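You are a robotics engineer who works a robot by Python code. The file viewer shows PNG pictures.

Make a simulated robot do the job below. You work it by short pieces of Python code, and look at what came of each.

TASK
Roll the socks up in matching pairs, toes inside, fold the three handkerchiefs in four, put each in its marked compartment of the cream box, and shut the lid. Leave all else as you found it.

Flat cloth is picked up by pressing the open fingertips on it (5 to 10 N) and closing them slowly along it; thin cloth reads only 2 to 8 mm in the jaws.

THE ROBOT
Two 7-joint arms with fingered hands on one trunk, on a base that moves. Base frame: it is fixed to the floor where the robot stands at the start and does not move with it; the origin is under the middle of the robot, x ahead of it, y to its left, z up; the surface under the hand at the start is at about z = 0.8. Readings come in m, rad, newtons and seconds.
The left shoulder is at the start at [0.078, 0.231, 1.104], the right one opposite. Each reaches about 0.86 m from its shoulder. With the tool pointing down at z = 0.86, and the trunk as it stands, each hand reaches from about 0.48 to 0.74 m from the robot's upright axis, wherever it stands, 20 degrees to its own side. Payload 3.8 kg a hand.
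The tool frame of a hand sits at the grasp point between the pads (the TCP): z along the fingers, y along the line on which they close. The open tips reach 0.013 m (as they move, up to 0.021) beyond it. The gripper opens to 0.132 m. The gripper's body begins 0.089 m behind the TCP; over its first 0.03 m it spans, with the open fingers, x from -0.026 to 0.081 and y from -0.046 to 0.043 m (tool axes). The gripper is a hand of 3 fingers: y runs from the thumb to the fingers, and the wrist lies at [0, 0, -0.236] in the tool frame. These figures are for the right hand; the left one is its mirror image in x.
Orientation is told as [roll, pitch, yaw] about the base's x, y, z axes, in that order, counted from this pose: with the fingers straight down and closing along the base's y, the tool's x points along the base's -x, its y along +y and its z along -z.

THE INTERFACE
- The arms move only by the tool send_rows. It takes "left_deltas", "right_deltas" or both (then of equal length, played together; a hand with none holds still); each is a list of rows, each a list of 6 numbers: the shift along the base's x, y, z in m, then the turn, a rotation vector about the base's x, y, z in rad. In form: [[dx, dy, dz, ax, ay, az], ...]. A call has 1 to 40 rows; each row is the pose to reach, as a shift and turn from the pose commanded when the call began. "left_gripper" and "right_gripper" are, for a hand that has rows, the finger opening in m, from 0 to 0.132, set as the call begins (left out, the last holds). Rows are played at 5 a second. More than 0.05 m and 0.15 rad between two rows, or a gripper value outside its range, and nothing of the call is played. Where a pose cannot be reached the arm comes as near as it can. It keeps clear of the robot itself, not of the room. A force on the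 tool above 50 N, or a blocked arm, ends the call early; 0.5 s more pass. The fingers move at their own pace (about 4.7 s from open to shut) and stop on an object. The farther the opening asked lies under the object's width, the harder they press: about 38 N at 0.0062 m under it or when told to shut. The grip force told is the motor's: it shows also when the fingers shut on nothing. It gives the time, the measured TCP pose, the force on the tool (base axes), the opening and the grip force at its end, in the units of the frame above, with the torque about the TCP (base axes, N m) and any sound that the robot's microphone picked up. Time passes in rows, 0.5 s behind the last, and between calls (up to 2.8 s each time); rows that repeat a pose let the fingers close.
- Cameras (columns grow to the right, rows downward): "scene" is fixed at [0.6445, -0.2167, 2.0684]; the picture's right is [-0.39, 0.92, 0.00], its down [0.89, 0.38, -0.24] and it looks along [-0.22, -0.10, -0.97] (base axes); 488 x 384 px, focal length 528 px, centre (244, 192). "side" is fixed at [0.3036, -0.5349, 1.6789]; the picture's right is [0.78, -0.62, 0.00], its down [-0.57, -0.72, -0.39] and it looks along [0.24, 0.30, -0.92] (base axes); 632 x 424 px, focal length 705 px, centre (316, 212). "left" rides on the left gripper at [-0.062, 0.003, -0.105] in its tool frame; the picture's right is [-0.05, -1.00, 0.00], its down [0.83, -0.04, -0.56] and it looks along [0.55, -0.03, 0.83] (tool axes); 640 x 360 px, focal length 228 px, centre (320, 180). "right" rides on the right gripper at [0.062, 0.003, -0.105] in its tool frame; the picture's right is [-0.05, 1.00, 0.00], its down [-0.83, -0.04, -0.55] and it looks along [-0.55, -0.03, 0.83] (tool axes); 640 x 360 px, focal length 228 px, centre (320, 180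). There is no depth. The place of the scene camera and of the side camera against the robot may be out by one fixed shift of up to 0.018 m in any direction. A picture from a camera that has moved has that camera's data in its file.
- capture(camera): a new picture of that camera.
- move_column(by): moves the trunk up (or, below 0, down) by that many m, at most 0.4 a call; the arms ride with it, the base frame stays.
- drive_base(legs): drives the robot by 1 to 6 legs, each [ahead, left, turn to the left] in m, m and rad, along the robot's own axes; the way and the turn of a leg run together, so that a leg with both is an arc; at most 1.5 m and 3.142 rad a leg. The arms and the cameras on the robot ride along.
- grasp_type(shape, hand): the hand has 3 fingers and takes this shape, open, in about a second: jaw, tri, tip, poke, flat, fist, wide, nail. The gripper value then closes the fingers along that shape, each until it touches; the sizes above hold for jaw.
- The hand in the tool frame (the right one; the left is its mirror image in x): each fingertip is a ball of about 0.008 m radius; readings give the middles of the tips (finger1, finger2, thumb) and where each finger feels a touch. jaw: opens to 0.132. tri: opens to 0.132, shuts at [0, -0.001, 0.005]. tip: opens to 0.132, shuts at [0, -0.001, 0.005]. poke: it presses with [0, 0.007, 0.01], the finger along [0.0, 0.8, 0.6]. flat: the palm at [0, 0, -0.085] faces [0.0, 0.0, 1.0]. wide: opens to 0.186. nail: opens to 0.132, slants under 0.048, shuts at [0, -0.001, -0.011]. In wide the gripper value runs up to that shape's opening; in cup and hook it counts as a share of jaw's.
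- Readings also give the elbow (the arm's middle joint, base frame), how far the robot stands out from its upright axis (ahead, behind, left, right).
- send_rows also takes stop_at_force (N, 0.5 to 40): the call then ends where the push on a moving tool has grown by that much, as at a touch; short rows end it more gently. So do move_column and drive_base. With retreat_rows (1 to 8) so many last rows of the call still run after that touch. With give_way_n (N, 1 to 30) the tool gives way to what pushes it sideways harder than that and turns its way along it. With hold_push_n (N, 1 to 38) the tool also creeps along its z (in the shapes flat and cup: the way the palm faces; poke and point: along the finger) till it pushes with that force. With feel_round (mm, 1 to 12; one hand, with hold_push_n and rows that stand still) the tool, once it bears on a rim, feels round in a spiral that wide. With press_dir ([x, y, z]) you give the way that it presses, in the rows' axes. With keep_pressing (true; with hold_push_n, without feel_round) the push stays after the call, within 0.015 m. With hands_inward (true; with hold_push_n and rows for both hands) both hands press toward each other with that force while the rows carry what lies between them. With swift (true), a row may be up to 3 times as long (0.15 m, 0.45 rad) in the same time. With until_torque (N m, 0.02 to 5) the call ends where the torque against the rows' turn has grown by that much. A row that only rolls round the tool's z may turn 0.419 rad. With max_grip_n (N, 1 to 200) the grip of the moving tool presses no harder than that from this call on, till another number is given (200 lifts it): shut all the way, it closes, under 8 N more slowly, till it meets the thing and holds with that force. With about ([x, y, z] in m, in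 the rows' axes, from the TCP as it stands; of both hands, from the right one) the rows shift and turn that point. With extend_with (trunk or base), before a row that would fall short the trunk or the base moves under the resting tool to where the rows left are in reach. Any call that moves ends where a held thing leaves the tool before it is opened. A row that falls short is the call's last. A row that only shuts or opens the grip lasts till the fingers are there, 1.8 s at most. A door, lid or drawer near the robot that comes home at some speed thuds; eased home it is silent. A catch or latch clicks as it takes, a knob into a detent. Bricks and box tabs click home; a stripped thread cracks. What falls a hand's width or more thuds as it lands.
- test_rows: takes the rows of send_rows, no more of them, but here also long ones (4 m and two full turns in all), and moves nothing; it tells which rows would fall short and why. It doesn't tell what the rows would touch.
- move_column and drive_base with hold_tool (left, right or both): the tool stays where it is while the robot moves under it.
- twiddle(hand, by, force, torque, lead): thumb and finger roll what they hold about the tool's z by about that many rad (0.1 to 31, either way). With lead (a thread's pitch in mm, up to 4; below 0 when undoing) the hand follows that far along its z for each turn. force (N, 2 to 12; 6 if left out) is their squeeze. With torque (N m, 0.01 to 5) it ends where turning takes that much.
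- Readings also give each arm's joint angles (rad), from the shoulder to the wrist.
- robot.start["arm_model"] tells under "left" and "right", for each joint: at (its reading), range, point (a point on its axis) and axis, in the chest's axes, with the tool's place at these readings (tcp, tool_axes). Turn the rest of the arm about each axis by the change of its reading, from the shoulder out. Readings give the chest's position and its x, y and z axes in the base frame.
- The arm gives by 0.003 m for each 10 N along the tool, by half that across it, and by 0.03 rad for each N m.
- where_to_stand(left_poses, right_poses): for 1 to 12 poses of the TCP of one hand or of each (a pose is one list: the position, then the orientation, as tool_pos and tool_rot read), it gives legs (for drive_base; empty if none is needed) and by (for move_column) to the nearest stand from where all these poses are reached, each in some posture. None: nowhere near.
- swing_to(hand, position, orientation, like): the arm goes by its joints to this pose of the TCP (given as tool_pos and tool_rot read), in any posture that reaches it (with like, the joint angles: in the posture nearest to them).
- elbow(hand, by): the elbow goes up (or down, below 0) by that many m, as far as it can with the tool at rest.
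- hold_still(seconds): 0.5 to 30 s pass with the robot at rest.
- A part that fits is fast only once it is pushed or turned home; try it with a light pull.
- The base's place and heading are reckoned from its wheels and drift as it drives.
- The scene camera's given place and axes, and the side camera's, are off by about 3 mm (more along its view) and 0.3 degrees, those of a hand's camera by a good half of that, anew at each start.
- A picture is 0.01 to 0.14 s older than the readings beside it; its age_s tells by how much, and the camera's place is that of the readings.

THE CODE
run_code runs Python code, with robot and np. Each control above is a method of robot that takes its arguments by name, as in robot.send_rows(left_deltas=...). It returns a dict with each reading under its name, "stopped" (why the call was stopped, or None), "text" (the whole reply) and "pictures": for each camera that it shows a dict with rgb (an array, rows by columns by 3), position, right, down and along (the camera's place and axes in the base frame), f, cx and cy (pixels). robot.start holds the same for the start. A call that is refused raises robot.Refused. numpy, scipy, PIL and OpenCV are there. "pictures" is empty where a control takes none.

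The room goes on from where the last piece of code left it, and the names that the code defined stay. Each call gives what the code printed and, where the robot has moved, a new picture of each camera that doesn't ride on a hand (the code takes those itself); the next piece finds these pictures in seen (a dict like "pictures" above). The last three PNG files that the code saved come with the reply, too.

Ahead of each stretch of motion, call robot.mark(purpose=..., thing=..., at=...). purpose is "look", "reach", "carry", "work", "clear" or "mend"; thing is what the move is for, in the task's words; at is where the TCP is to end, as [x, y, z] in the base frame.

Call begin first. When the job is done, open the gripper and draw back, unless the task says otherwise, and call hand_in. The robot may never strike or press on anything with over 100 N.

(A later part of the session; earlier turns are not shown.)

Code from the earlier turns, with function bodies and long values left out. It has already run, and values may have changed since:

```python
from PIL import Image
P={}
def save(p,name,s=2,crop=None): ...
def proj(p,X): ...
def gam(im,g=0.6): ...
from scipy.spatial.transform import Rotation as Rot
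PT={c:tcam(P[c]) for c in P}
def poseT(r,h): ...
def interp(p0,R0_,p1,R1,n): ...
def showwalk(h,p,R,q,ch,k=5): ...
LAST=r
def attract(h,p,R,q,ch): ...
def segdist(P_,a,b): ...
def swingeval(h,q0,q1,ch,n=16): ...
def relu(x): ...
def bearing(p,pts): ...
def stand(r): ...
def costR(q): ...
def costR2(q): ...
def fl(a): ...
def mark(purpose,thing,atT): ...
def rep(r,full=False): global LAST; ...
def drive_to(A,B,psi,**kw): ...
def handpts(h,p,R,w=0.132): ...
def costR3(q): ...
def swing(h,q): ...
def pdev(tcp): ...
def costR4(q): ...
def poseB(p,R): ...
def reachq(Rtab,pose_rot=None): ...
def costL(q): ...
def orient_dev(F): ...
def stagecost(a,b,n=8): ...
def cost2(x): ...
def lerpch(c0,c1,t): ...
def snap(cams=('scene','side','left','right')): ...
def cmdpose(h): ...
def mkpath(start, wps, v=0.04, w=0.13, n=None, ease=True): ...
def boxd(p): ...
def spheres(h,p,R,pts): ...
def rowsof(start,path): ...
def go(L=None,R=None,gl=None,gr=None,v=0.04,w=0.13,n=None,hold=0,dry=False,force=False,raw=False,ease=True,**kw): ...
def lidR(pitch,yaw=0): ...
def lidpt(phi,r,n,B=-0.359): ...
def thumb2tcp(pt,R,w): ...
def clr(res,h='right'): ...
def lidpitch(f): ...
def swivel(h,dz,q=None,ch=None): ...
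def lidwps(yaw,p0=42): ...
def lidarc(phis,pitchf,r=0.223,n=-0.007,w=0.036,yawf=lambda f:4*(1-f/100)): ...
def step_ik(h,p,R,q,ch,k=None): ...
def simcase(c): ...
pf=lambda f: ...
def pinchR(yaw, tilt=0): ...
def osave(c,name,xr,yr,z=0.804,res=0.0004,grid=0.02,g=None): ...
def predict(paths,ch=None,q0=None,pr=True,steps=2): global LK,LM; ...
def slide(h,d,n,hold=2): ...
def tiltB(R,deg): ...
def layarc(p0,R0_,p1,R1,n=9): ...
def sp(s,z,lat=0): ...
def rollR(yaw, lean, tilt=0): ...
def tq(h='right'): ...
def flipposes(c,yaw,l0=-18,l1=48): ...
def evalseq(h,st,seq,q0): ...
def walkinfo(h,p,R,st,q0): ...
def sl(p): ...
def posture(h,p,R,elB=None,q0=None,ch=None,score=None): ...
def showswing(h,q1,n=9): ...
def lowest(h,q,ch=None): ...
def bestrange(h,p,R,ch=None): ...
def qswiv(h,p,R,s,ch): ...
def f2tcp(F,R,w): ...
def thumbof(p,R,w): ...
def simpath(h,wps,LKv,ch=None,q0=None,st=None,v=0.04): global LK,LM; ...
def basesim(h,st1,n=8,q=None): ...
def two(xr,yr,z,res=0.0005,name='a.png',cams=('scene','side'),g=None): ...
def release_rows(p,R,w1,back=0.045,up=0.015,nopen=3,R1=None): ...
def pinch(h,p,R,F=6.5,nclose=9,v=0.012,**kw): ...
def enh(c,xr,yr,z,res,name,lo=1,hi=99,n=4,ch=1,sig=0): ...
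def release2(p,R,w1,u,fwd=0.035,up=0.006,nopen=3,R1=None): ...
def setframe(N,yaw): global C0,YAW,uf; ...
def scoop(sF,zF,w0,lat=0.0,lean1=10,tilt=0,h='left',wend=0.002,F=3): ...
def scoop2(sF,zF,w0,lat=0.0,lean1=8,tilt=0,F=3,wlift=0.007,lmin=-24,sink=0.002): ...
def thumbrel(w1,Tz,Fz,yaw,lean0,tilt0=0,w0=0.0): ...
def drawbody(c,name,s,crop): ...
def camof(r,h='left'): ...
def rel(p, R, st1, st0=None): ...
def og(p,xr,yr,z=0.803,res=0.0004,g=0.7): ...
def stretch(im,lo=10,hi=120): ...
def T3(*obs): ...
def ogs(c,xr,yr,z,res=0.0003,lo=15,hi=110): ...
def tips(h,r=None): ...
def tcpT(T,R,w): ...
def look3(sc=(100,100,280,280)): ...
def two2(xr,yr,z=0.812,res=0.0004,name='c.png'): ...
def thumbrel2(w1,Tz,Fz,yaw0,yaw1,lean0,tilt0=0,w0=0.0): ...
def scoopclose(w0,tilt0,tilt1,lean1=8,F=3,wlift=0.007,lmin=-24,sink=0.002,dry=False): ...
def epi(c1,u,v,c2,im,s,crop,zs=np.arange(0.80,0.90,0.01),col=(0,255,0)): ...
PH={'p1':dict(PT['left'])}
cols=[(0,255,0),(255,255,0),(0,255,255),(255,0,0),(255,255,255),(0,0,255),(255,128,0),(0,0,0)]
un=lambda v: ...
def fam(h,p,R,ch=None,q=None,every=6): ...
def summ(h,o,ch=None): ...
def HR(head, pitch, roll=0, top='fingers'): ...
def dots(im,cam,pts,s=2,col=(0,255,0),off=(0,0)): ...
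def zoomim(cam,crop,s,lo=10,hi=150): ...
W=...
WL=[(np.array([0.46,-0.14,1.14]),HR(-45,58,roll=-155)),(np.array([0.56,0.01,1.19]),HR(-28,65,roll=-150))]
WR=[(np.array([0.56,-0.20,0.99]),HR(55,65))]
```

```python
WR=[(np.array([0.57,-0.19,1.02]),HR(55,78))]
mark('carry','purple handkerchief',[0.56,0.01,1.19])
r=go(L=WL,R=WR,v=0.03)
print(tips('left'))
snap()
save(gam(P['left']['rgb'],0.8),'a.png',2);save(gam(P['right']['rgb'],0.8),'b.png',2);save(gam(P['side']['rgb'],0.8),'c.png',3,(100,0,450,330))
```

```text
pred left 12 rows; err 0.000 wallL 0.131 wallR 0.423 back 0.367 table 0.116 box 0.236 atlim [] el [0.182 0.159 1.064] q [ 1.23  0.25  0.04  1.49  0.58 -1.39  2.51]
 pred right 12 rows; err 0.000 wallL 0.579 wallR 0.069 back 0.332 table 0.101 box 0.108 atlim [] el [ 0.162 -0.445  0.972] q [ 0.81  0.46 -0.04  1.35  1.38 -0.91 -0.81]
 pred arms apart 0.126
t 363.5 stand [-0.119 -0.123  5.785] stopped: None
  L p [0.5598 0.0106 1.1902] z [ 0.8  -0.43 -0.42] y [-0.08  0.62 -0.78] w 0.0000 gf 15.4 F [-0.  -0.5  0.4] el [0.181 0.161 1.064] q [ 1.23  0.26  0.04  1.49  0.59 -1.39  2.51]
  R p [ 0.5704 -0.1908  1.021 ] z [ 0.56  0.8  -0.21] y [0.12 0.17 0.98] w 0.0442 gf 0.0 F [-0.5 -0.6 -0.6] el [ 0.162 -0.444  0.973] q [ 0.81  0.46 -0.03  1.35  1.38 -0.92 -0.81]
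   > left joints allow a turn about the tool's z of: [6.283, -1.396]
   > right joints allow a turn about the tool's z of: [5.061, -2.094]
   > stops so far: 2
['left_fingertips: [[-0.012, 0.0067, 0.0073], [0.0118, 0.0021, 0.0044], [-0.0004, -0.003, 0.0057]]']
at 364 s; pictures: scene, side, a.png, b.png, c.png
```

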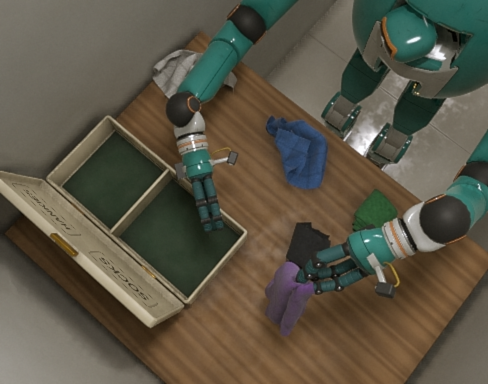

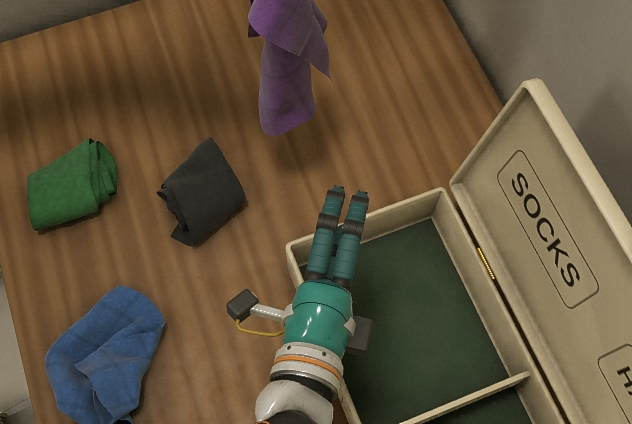

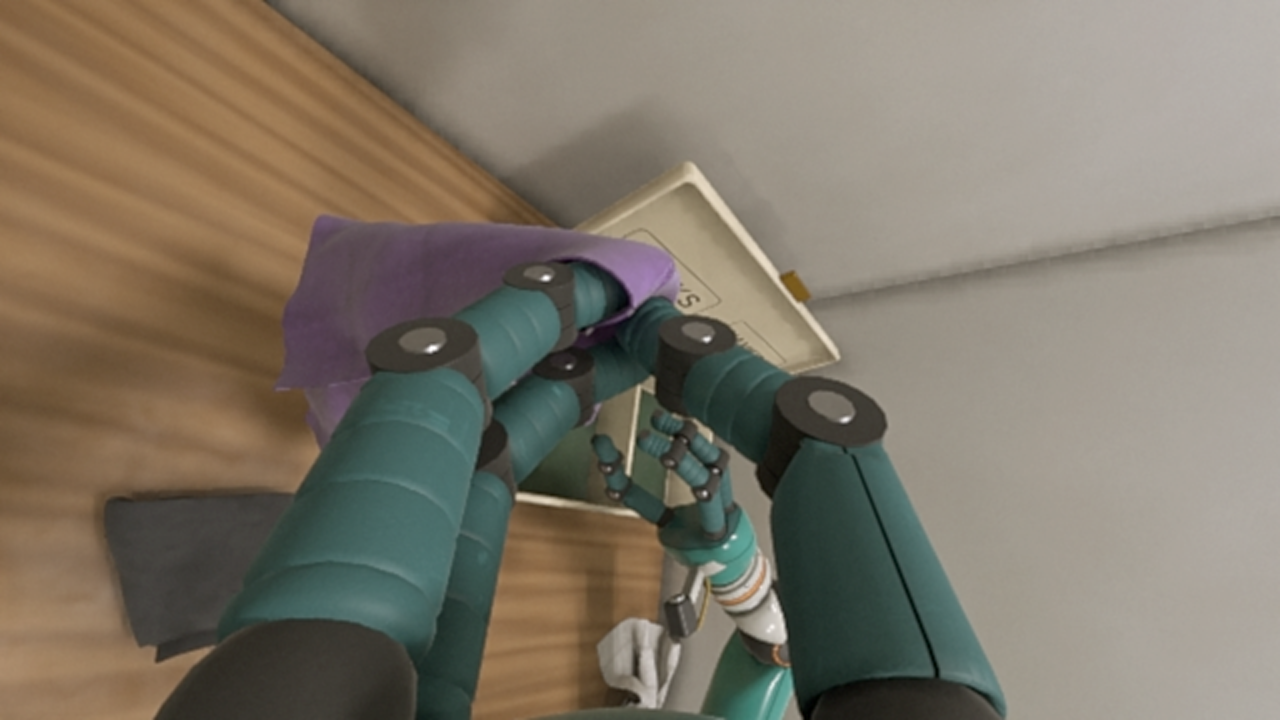

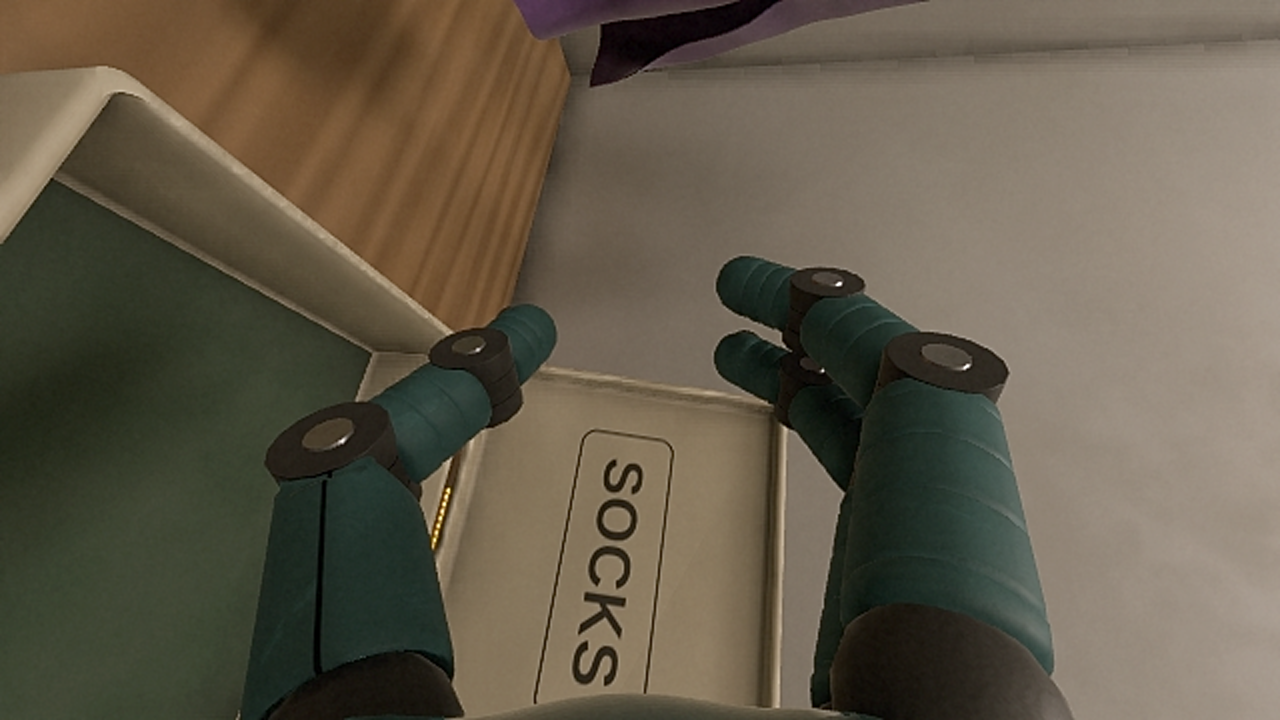

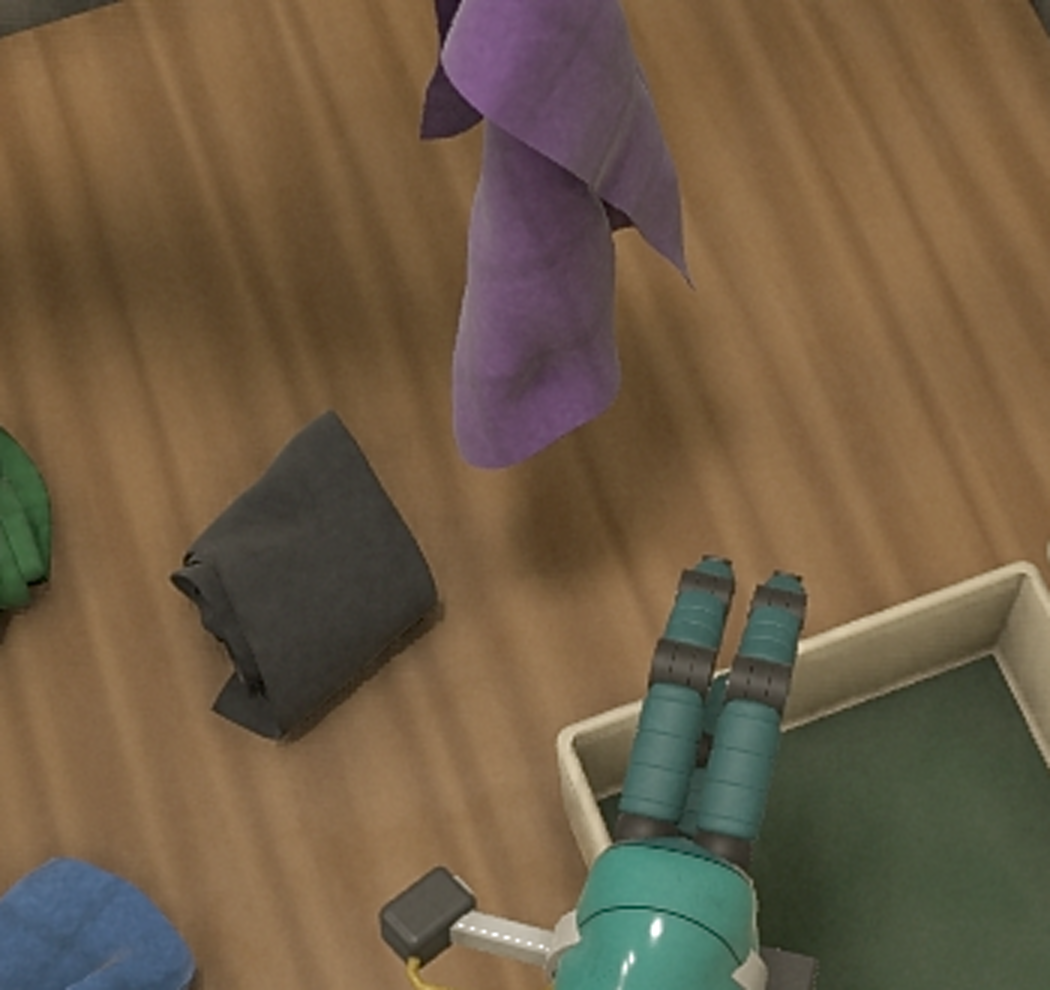

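```python
PH['h1']={c:dict(PT[c]) for c in PT}
print('i',T3(('side',331,96.3),('right',295,43.3)))
print('ii',T3(('side',240.5,46),('left',138,195)))
print('bottom',T3(('side',305,133),('right',268,19)))
Image.fromarray(zoomim(PT['scene'],(250,245,330,345),10)).save('a.png')
Image.fromarray(zoomim(PT['right'],(240,0,480,70),5,5,110)).save('b.png')
Image.fromarray(zoomim(PT['side'],(230,0,350,150),7)).save('c.png')
```

```text
i (array([ 0.6327, -0.0102,  0.9556]), [array([3.2, 1.4]), array([ 0.4, -4.3])])
ii (array([0.5431, 0.0438, 1.0351]), [array([ 1.6, -0.7]), array([-1.1,  2.4])])
bottom (array([ 0.5861, -0.0405,  0.9488]), [array([2.2, 0.7]), array([-0. , -3.7])])
at 364 s; pictures: a.png, b.png, c.png
```

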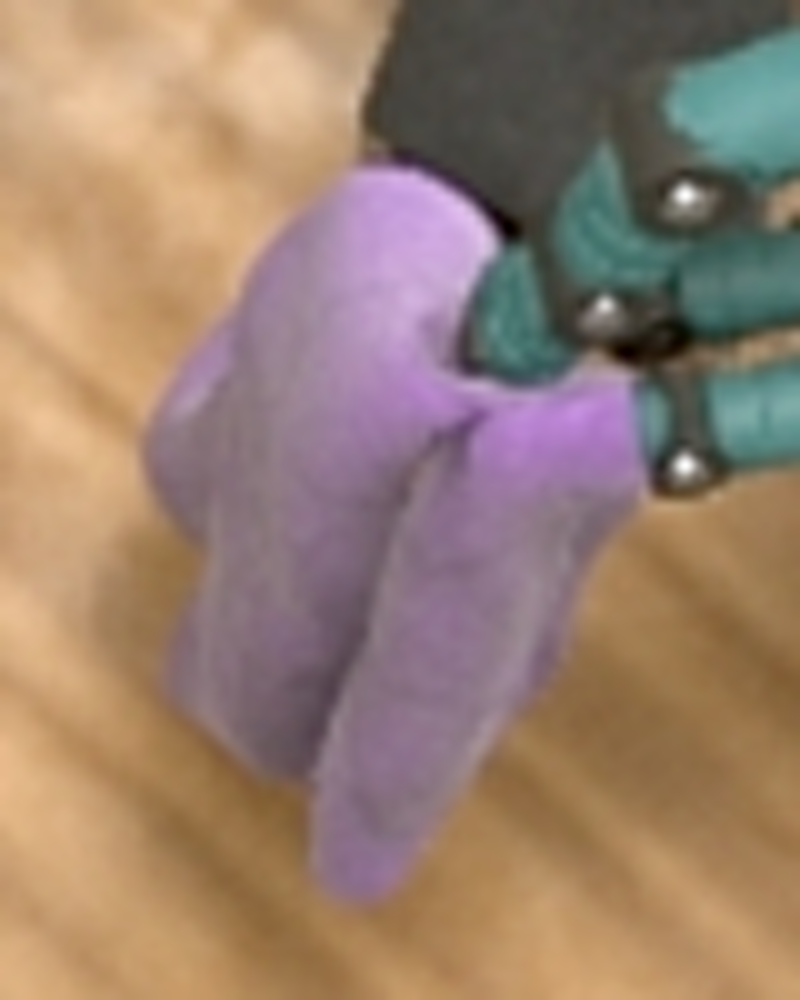

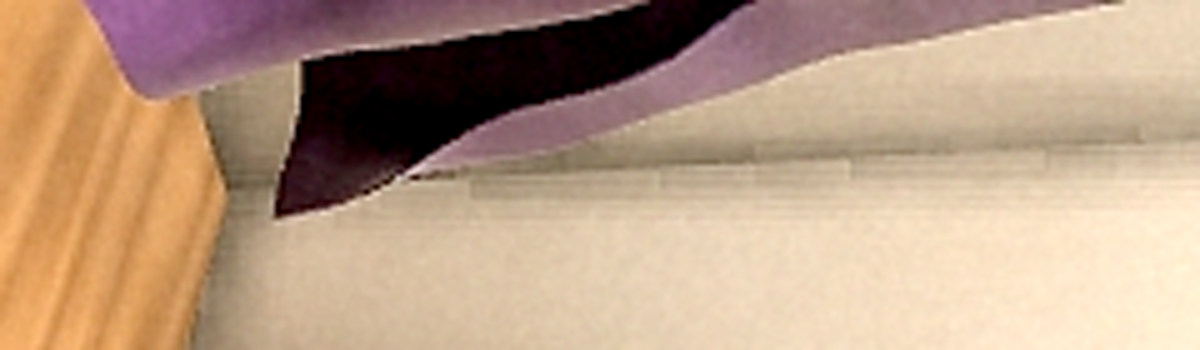

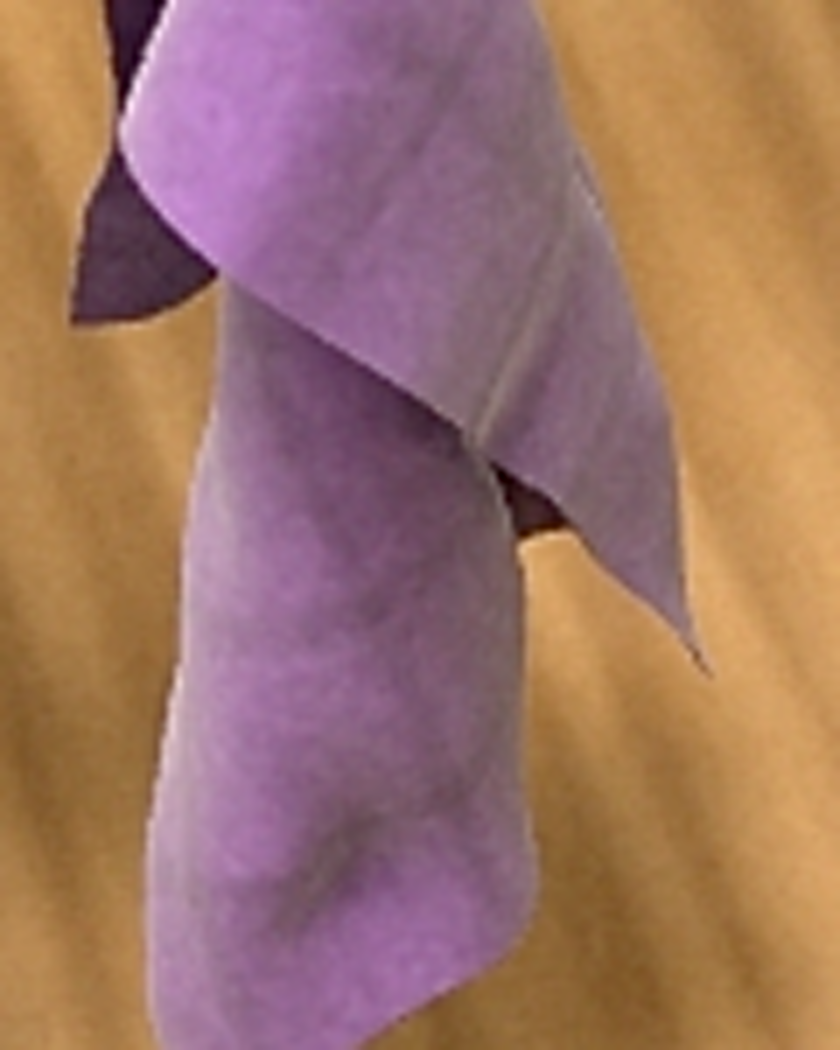

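```python
pl,Rl=cmdpose('left');Rz=lambda d:Rot.from_euler('z',np.radians(d)).as_matrix()
ci=np.array([0.6327,-0.0102,0.9556])
pL=np.array([0.48,-0.04,1.20]);RL=Rz(-55)@Rl;ci2=pL+Rz(-55)@(ci-pl);print(ci2)
RR=HR(55,80,roll=90);pR=ci2+[0,0,0.025]-0.07*RR[:,2]
WL=[(pL,RL)];WR=[(np.array([0.52,-0.21,1.01]),HR(55,78,roll=45)),(pR,RR)]
for LKv in (0,1):
    ok,o=simpath('left',WL,LKv);print(LKv,ok,summ('left',o))
    ok,o=simpath('right',WR,LKv);print(LKv,ok,summ('right',o))
go(L=WL,R=WR,v=0.03,dry=True);
```

```text
[ 0.50478424 -0.11164447  0.9654    ]
0 True err 0.0002 elB 0.164..0.174 sw 8 q2min 0.27 q4 0.93..1.48 q6 -1.76..-1.40 q7 1.69..2.46 qend [ 1.45  0.32  0.17  0.93  1.34 -1.76  1.69]
0 True err 0.0002 elB -0.458..-0.418 sw 15 q2min 0.27 q4 1.37..1.81 q6 -1.02..-0.92 q7 -0.74..0.90 qend [ 0.52  0.27  0.07  1.81  1.14 -1.02  0.9 ]
1 True err 0.0002 elB 0.164..0.174 sw 8 q2min 0.27 q4 0.93..1.48 q6 -1.76..-1.40 q7 1.69..2.46 qend [ 1.45  0.32  0.17  0.93  1.34 -1.76  1.69]
1 True err 0.0002 elB -0.458..-0.418 sw 15 q2min 0.27 q4 1.37..1.81 q6 -1.02..-0.92 q7 -0.74..0.90 qend [ 0.52  0.27  0.07  1.81  1.14 -1.02  0.9 ]
 pred left 14 rows; err 0.000 wallL 0.116 wallR 0.617 back 0.353 table 0.192 box 0.301 atlim [] el [0.203 0.164 1.138] q [ 1.45  0.32  0.17  0.93  1.34 -1.76  1.69]
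 pred right 14 rows; err 0.000 wallL 0.570 wallR 0.077 back 0.348 table 0.067 box 0.107 atlim [] el [ 0.077 -0.418  0.898] q [ 0.52  0.27  0.07  1.81  1.14 -1.02  0.9 ]
 pred arms apart 0.282
at 367 s; pictures: scene, side
```

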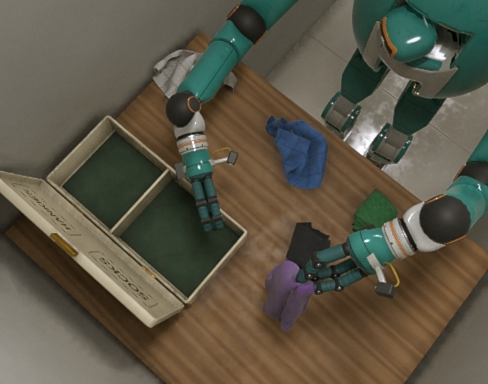

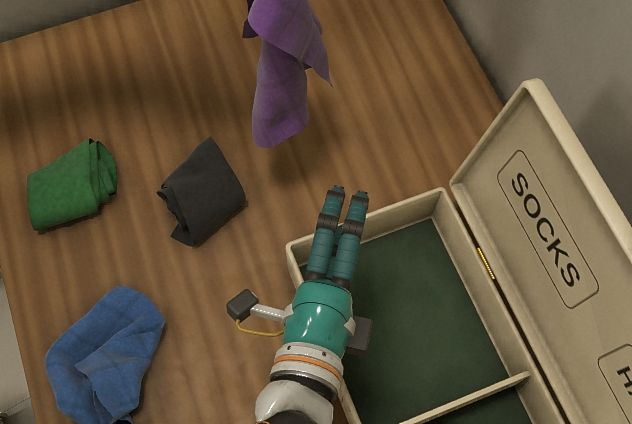

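```python
pR=ci2+[0,0,0.025]-0.09*RR[:,2]
mark('reach','purple handkerchief: corner',ci2+[0.008,0.012,0.018])
r=go(L=WL,R=[(np.array([0.51,-0.225,1.01]),HR(55,78,roll=45)),(pR,RR)],v=0.03,n=16,gr=0.035)
```

```text
pred left 16 rows; err 0.000 wallL 0.116 wallR 0.617 back 0.353 table 0.192 box 0.301 atlim [] el [0.203 0.164 1.138] q [ 1.45  0.32  0.17  0.93  1.34 -1.76  1.69]
 pred right 16 rows; err 0.000 wallL 0.583 wallR 0.066 back 0.348 table 0.073 box 0.108 atlim [] el [ 0.068 -0.433  0.897] q [ 0.48  0.31  0.09  1.86  1.17 -1.03  0.92]
 pred arms apart 0.290
t 371.1 stand [-0.119 -0.123  5.785] stopped: None
  L p [ 0.4797 -0.0401  1.2001] z [ 0.11 -0.9  -0.42] y [ 0.46  0.42 -0.78] w 0.0000 gf 14.7 F [-1.8  0.7 -0.2] el [0.202 0.164 1.137] q [ 1.45  0.32  0.18  0.94  1.33 -1.76  1.7 ]
  R p [ 0.453  -0.1842  1.006 ] z [ 0.56  0.81 -0.17] y [ 0.82 -0.57  0.  ] w 0.0347 gf 0.0 F [-0.5 -0.4 -0.5] el [ 0.068 -0.438  0.899] q [ 0.48  0.33  0.07  1.86  1.18 -1.01  0.92]
   > left joints allow a turn about the tool's z of: [4.712, -1.396]
   > right joints allow a turn about the tool's z of: [2.443, -6.283]
   > stops so far: 2
at 371 s; pictures: scene, side
```

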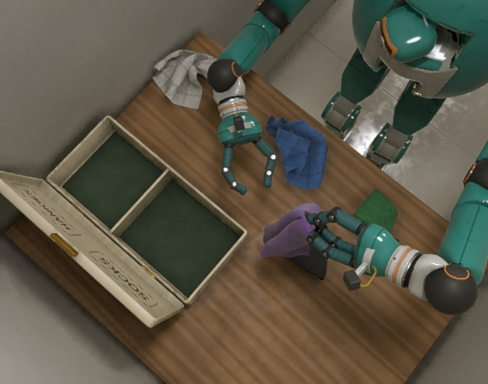

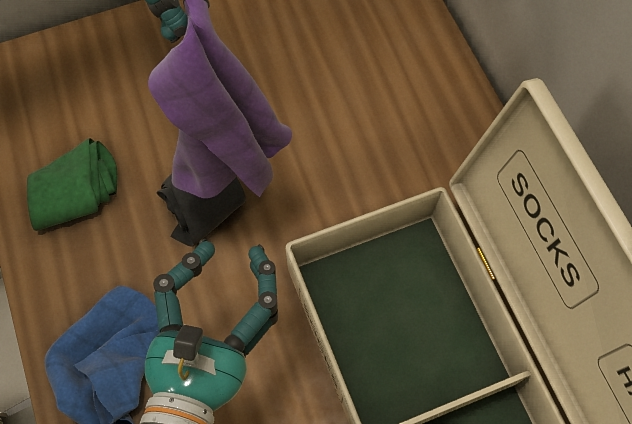

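```python
snap()
save(gam(P['right']['rgb'],0.8),'a.png',2);save(gam(P['side']['rgb'],0.8),'b.png',3,(100,0,450,330));save(gam(P['left']['rgb'],0.8),'c.png',2)
```

```text
at 373 s; pictures: a.png, b.png, c.png
```

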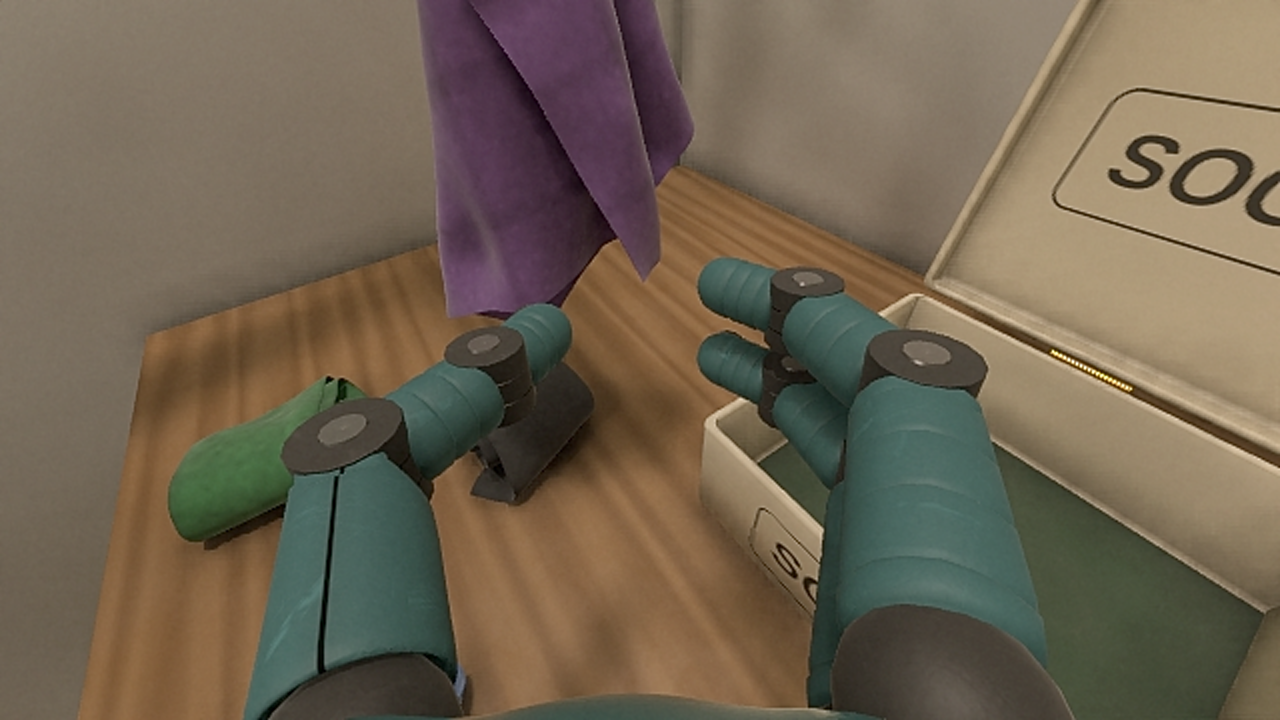

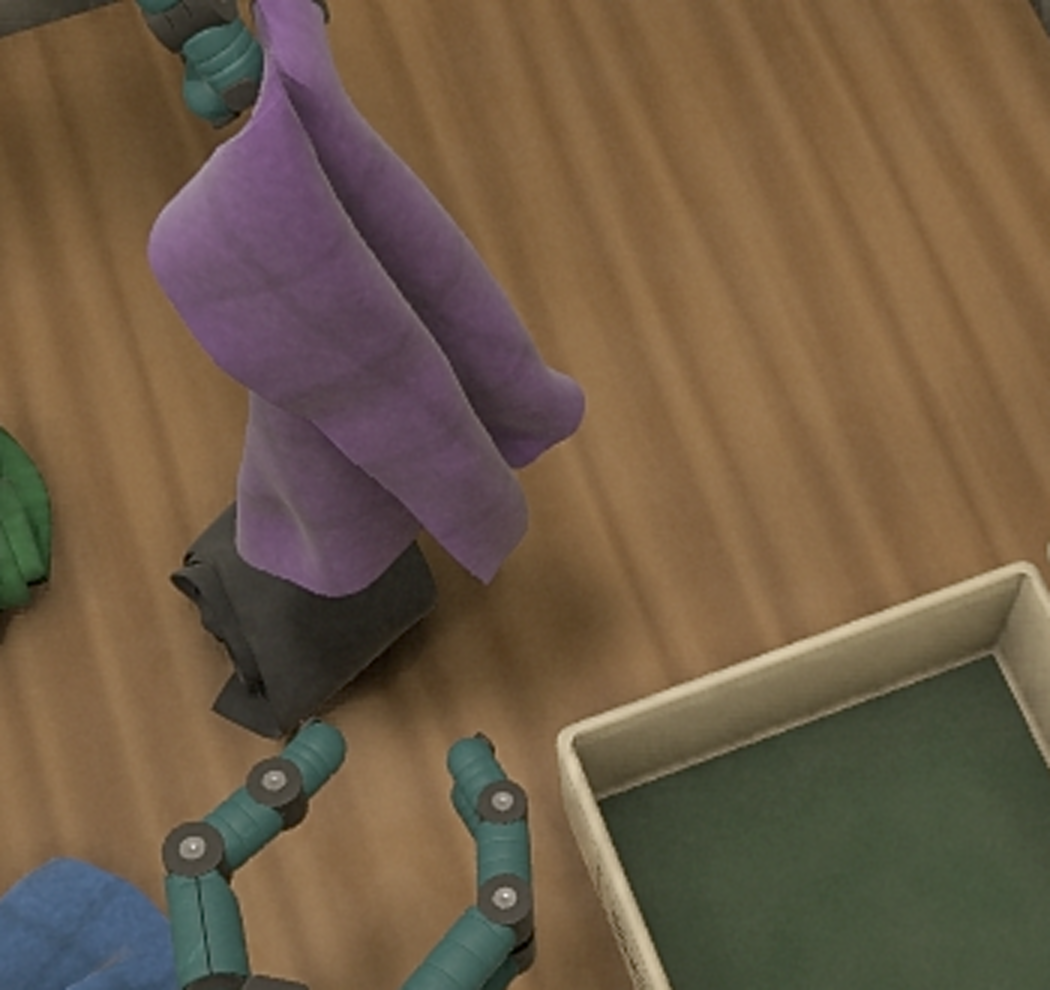

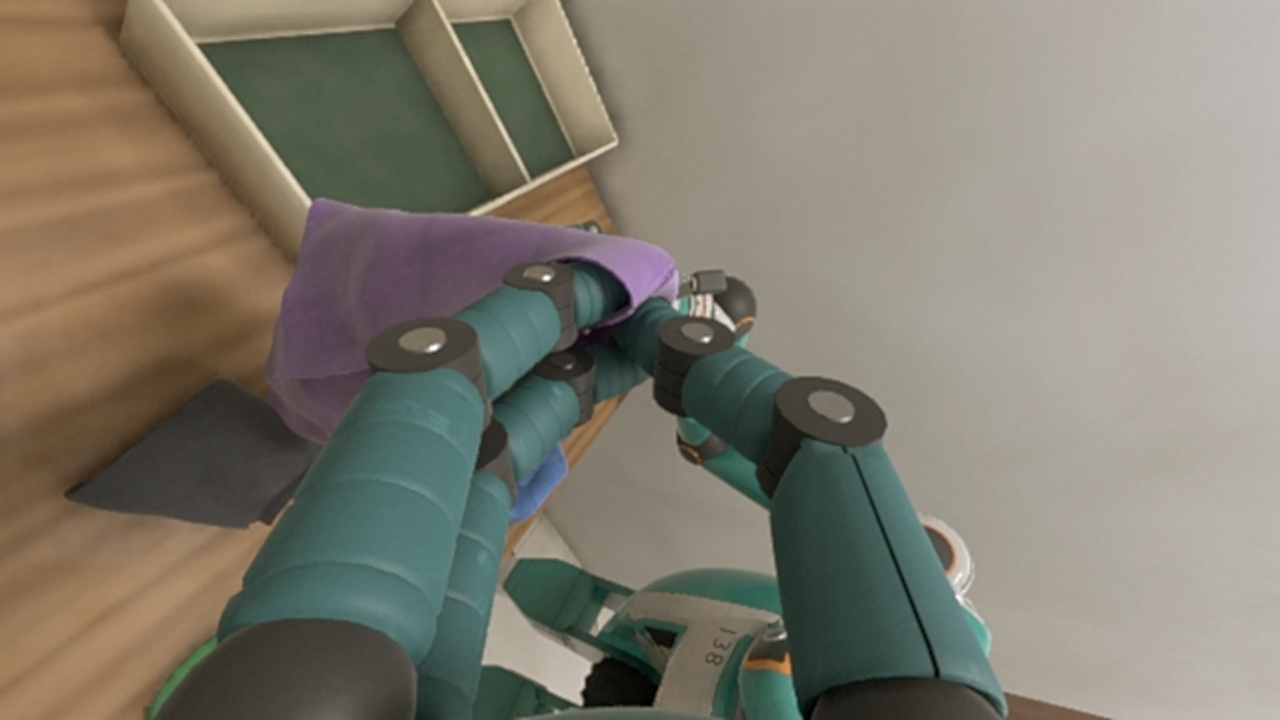

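```python
snap(['right','side'])
Image.fromarray(zoomim(PT['right'],(260,60,380,170),8)).save('a.png')
im=zoomim(PT['side'],(200,110,310,215),9)
pts=[(322.7,139.7),(329.5,128),(309,119),(300,102),(280,70),(328,100)]
for (u,v),col in zip(pts,cols): epi(PT['right'],u,v,PT['side'],im,9,(200,110),col=col,zs=np.arange(0.94,1.07,0.01))
Image.fromarray(im).save('b.png')
```

```text
at 373 s; pictures: a.png, b.png
```

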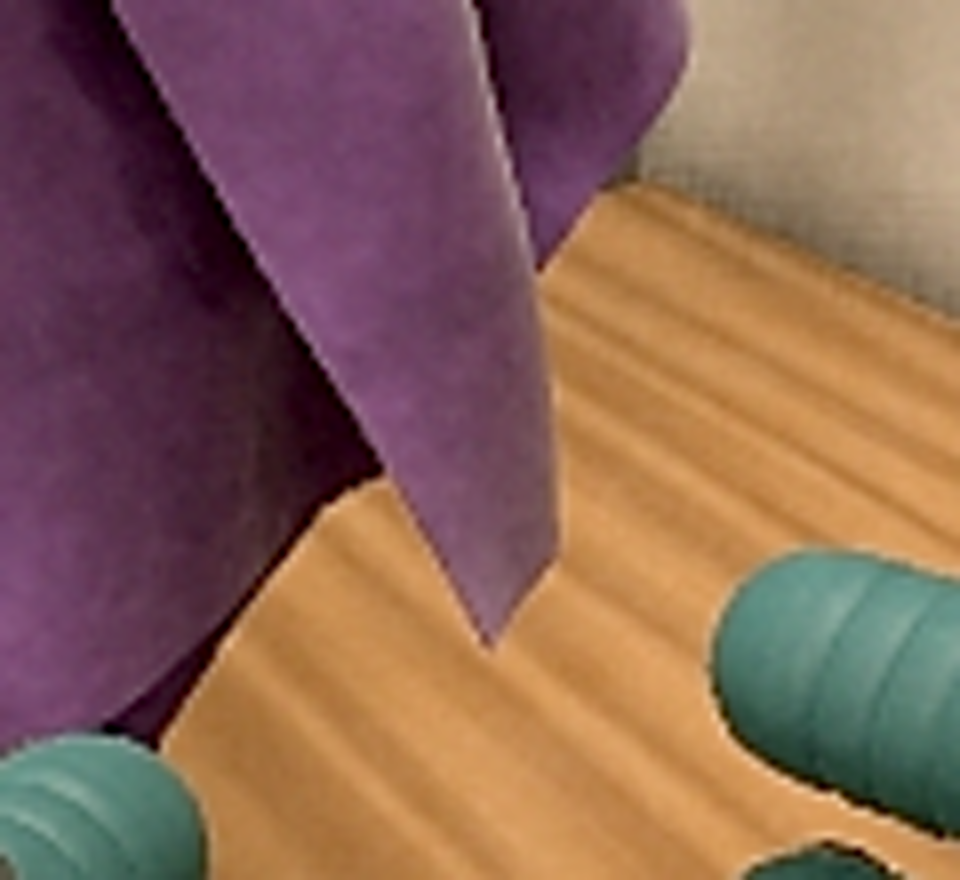

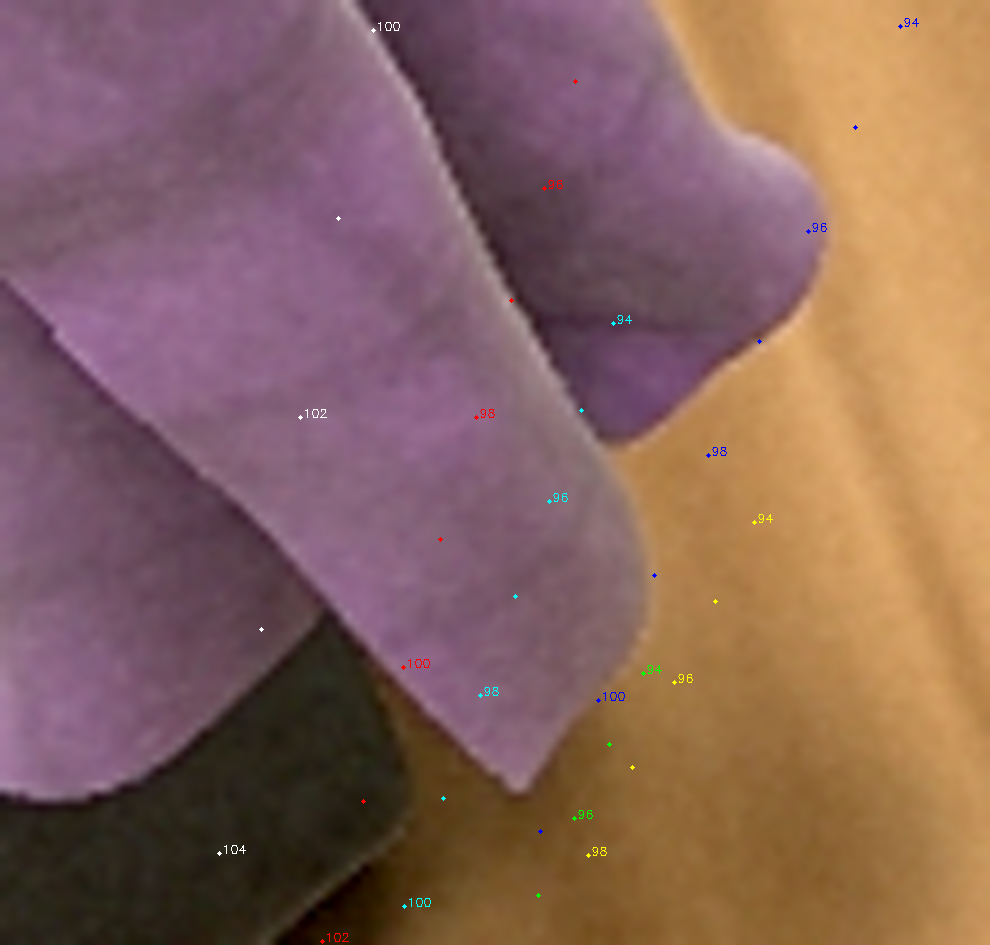

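```python
def totool(h,X):
    p,R=poseT(LAST,h);return (R.T@(np.array(X)-p)).round(4)
X,e=T3(('right',321.2,141.5),('side',257.5,198));print(X,e,totool('right',X))
X2,e=T3(('right',329.7,129),('side',272,176));print(X2,e,totool('right',X2))
X3,e=T3(('right',308,119),('side',246,188));print(X3,e,totool('right',X3))
X4,e=T3(('right',298,102),('side',234,176));print(X4,e,totool('right',X4))
# the right fingertips as seen by the side camera, to learn its offset here
p,R=poseT(LAST,'right');print(proj(PT['side'],p+R@np.array([0,-0.026,0.004])),proj(PT['side'],p+R@np.array([0.012,0.025,0.005])))
snap(['right','side'])
Image.fromarray(zoomim(PT['right'],(260,60,380,170),8)).save('a.png')
Image.fromarray(zoomim(PT['side'],(180,150,300,270),8)).save('b.png')
```

```text
[ 0.5052 -0.1038  0.9579] [array([-3.4, -0.9]), array([2.7, 1.3])] [-0.0307 -0.0031  0.1027]
[ 0.5308 -0.0823  0.9522] [array([-3.7, -1.1]), array([3.3, 1.7])] [-0.0307  0.0056  0.1355]
[ 0.4956 -0.099   0.9834] [array([-3.5, -0.7]), array([2.7, 1. ])] [-0.0059 -0.0137  0.0967]
[ 0.4896 -0.0896  0.9983] [array([-6.7, -1.1]), array([5.3, 1.6])] [ 0.0096 -0.024   0.0984]
[211.28709397 256.43216469] [259.98001575 260.88389456]
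at 373 s; pictures: a.png, b.png
```

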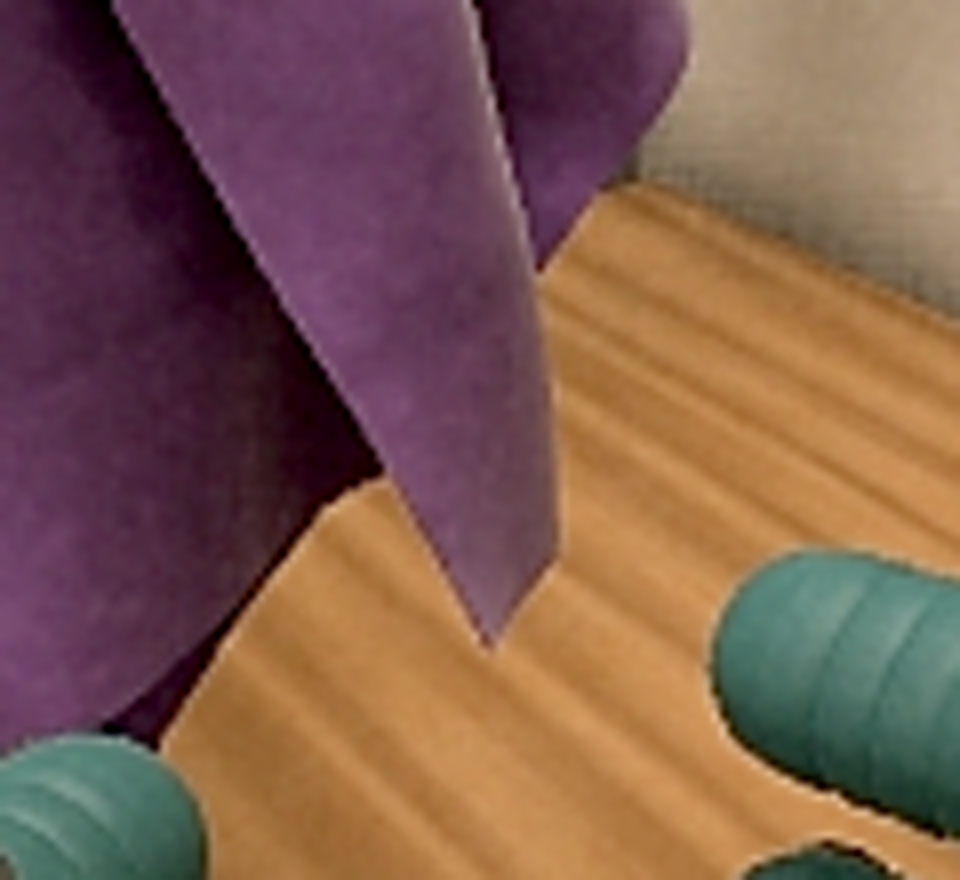

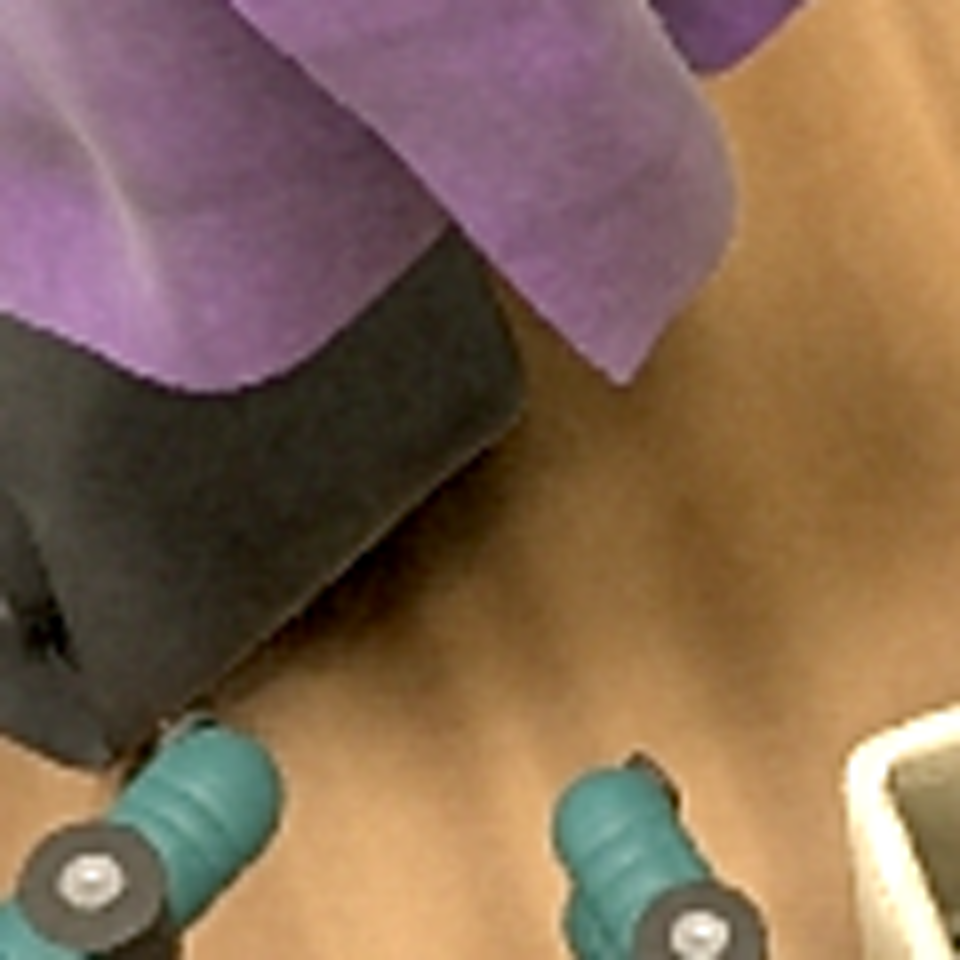

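```python
OS={'right':np.array([3.3,7.7])}
def TS(h,uv,suv):
    s_=np.array(suv)+OS[h];X,e=T3((h,*uv),('side',*s_));print(X,np.round(e[0],1),totool(h,X));return X
tip=TS('right',(321.2,141.5),(257.5,198));hb=TS('right',(329.7,129),(272,176));ha=TS('right',(308,119),(246,188));ha2=TS('right',(298,102),(236,178))
```

```text
[ 0.5027 -0.1136  0.9631] [ 0.1 -0. ] [-0.0272  0.0004  0.0925]
[ 0.5281 -0.0918  0.9566] [-0.5 -0.2] [-0.028   0.0088  0.1255]
[ 0.4933 -0.1088  0.9877] [-0.1 -0. ] [-0.0033 -0.01    0.0868]
[ 0.4876 -0.1017  1.0024] [-2.1 -0.3] [ 0.0117 -0.0187  0.0867]
at 373 s; pictures: none, as the robot has not moved
```

```python
p,R=cmdpose('right');pt=p+R@np.array([-0.007,0.001,0.104])
r=go(R=[(p+R@np.array([-0.006,0.002,0.05]),R),(pt,R)],v=0.02,gr=0.028)
snap(['right','side'])
Image.fromarray(zoomim(PT['right'],(200,40,440,220),5)).save('a.png')
Image.fromarray(zoomim(PT['side'],(170,110,320,260),6)).save('b.png')
```

```text
pred right 7 rows; err 0.000 wallL 0.504 wallR 0.101 back 0.402 table 0.059 box 0.085 atlim [] el [ 0.114 -0.379  0.916] q [ 0.66  0.2  -0.03  1.55  1.1  -0.88  0.82]
t 374.7 stand [-0.119 -0.123  5.785] stopped: None
  L p [ 0.4797 -0.0401  1.2   ] z [ 0.11 -0.9  -0.42] y [ 0.46  0.42 -0.78] w 0.0000 gf 15.3 F [-1.6  0.9 -0.1] el [0.202 0.164 1.137] q [ 1.44  0.32  0.18  0.94  1.33 -1.76  1.7 ]
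  R p [ 0.5121 -0.102   0.9807] z [ 0.56  0.81 -0.17] y [ 0.82 -0.57  0.  ] w 0.0286 gf 0.1 F [-0.6 -0.5 -0.6] el [ 0.113 -0.379  0.915] q [ 0.66  0.2  -0.04  1.56  1.09 -0.87  0.82]
   > right joints allow a turn about the tool's z of: [2.443, -6.283]
   > stops so far: 2
at 375 s; pictures: scene, side, a.png, b.png
```

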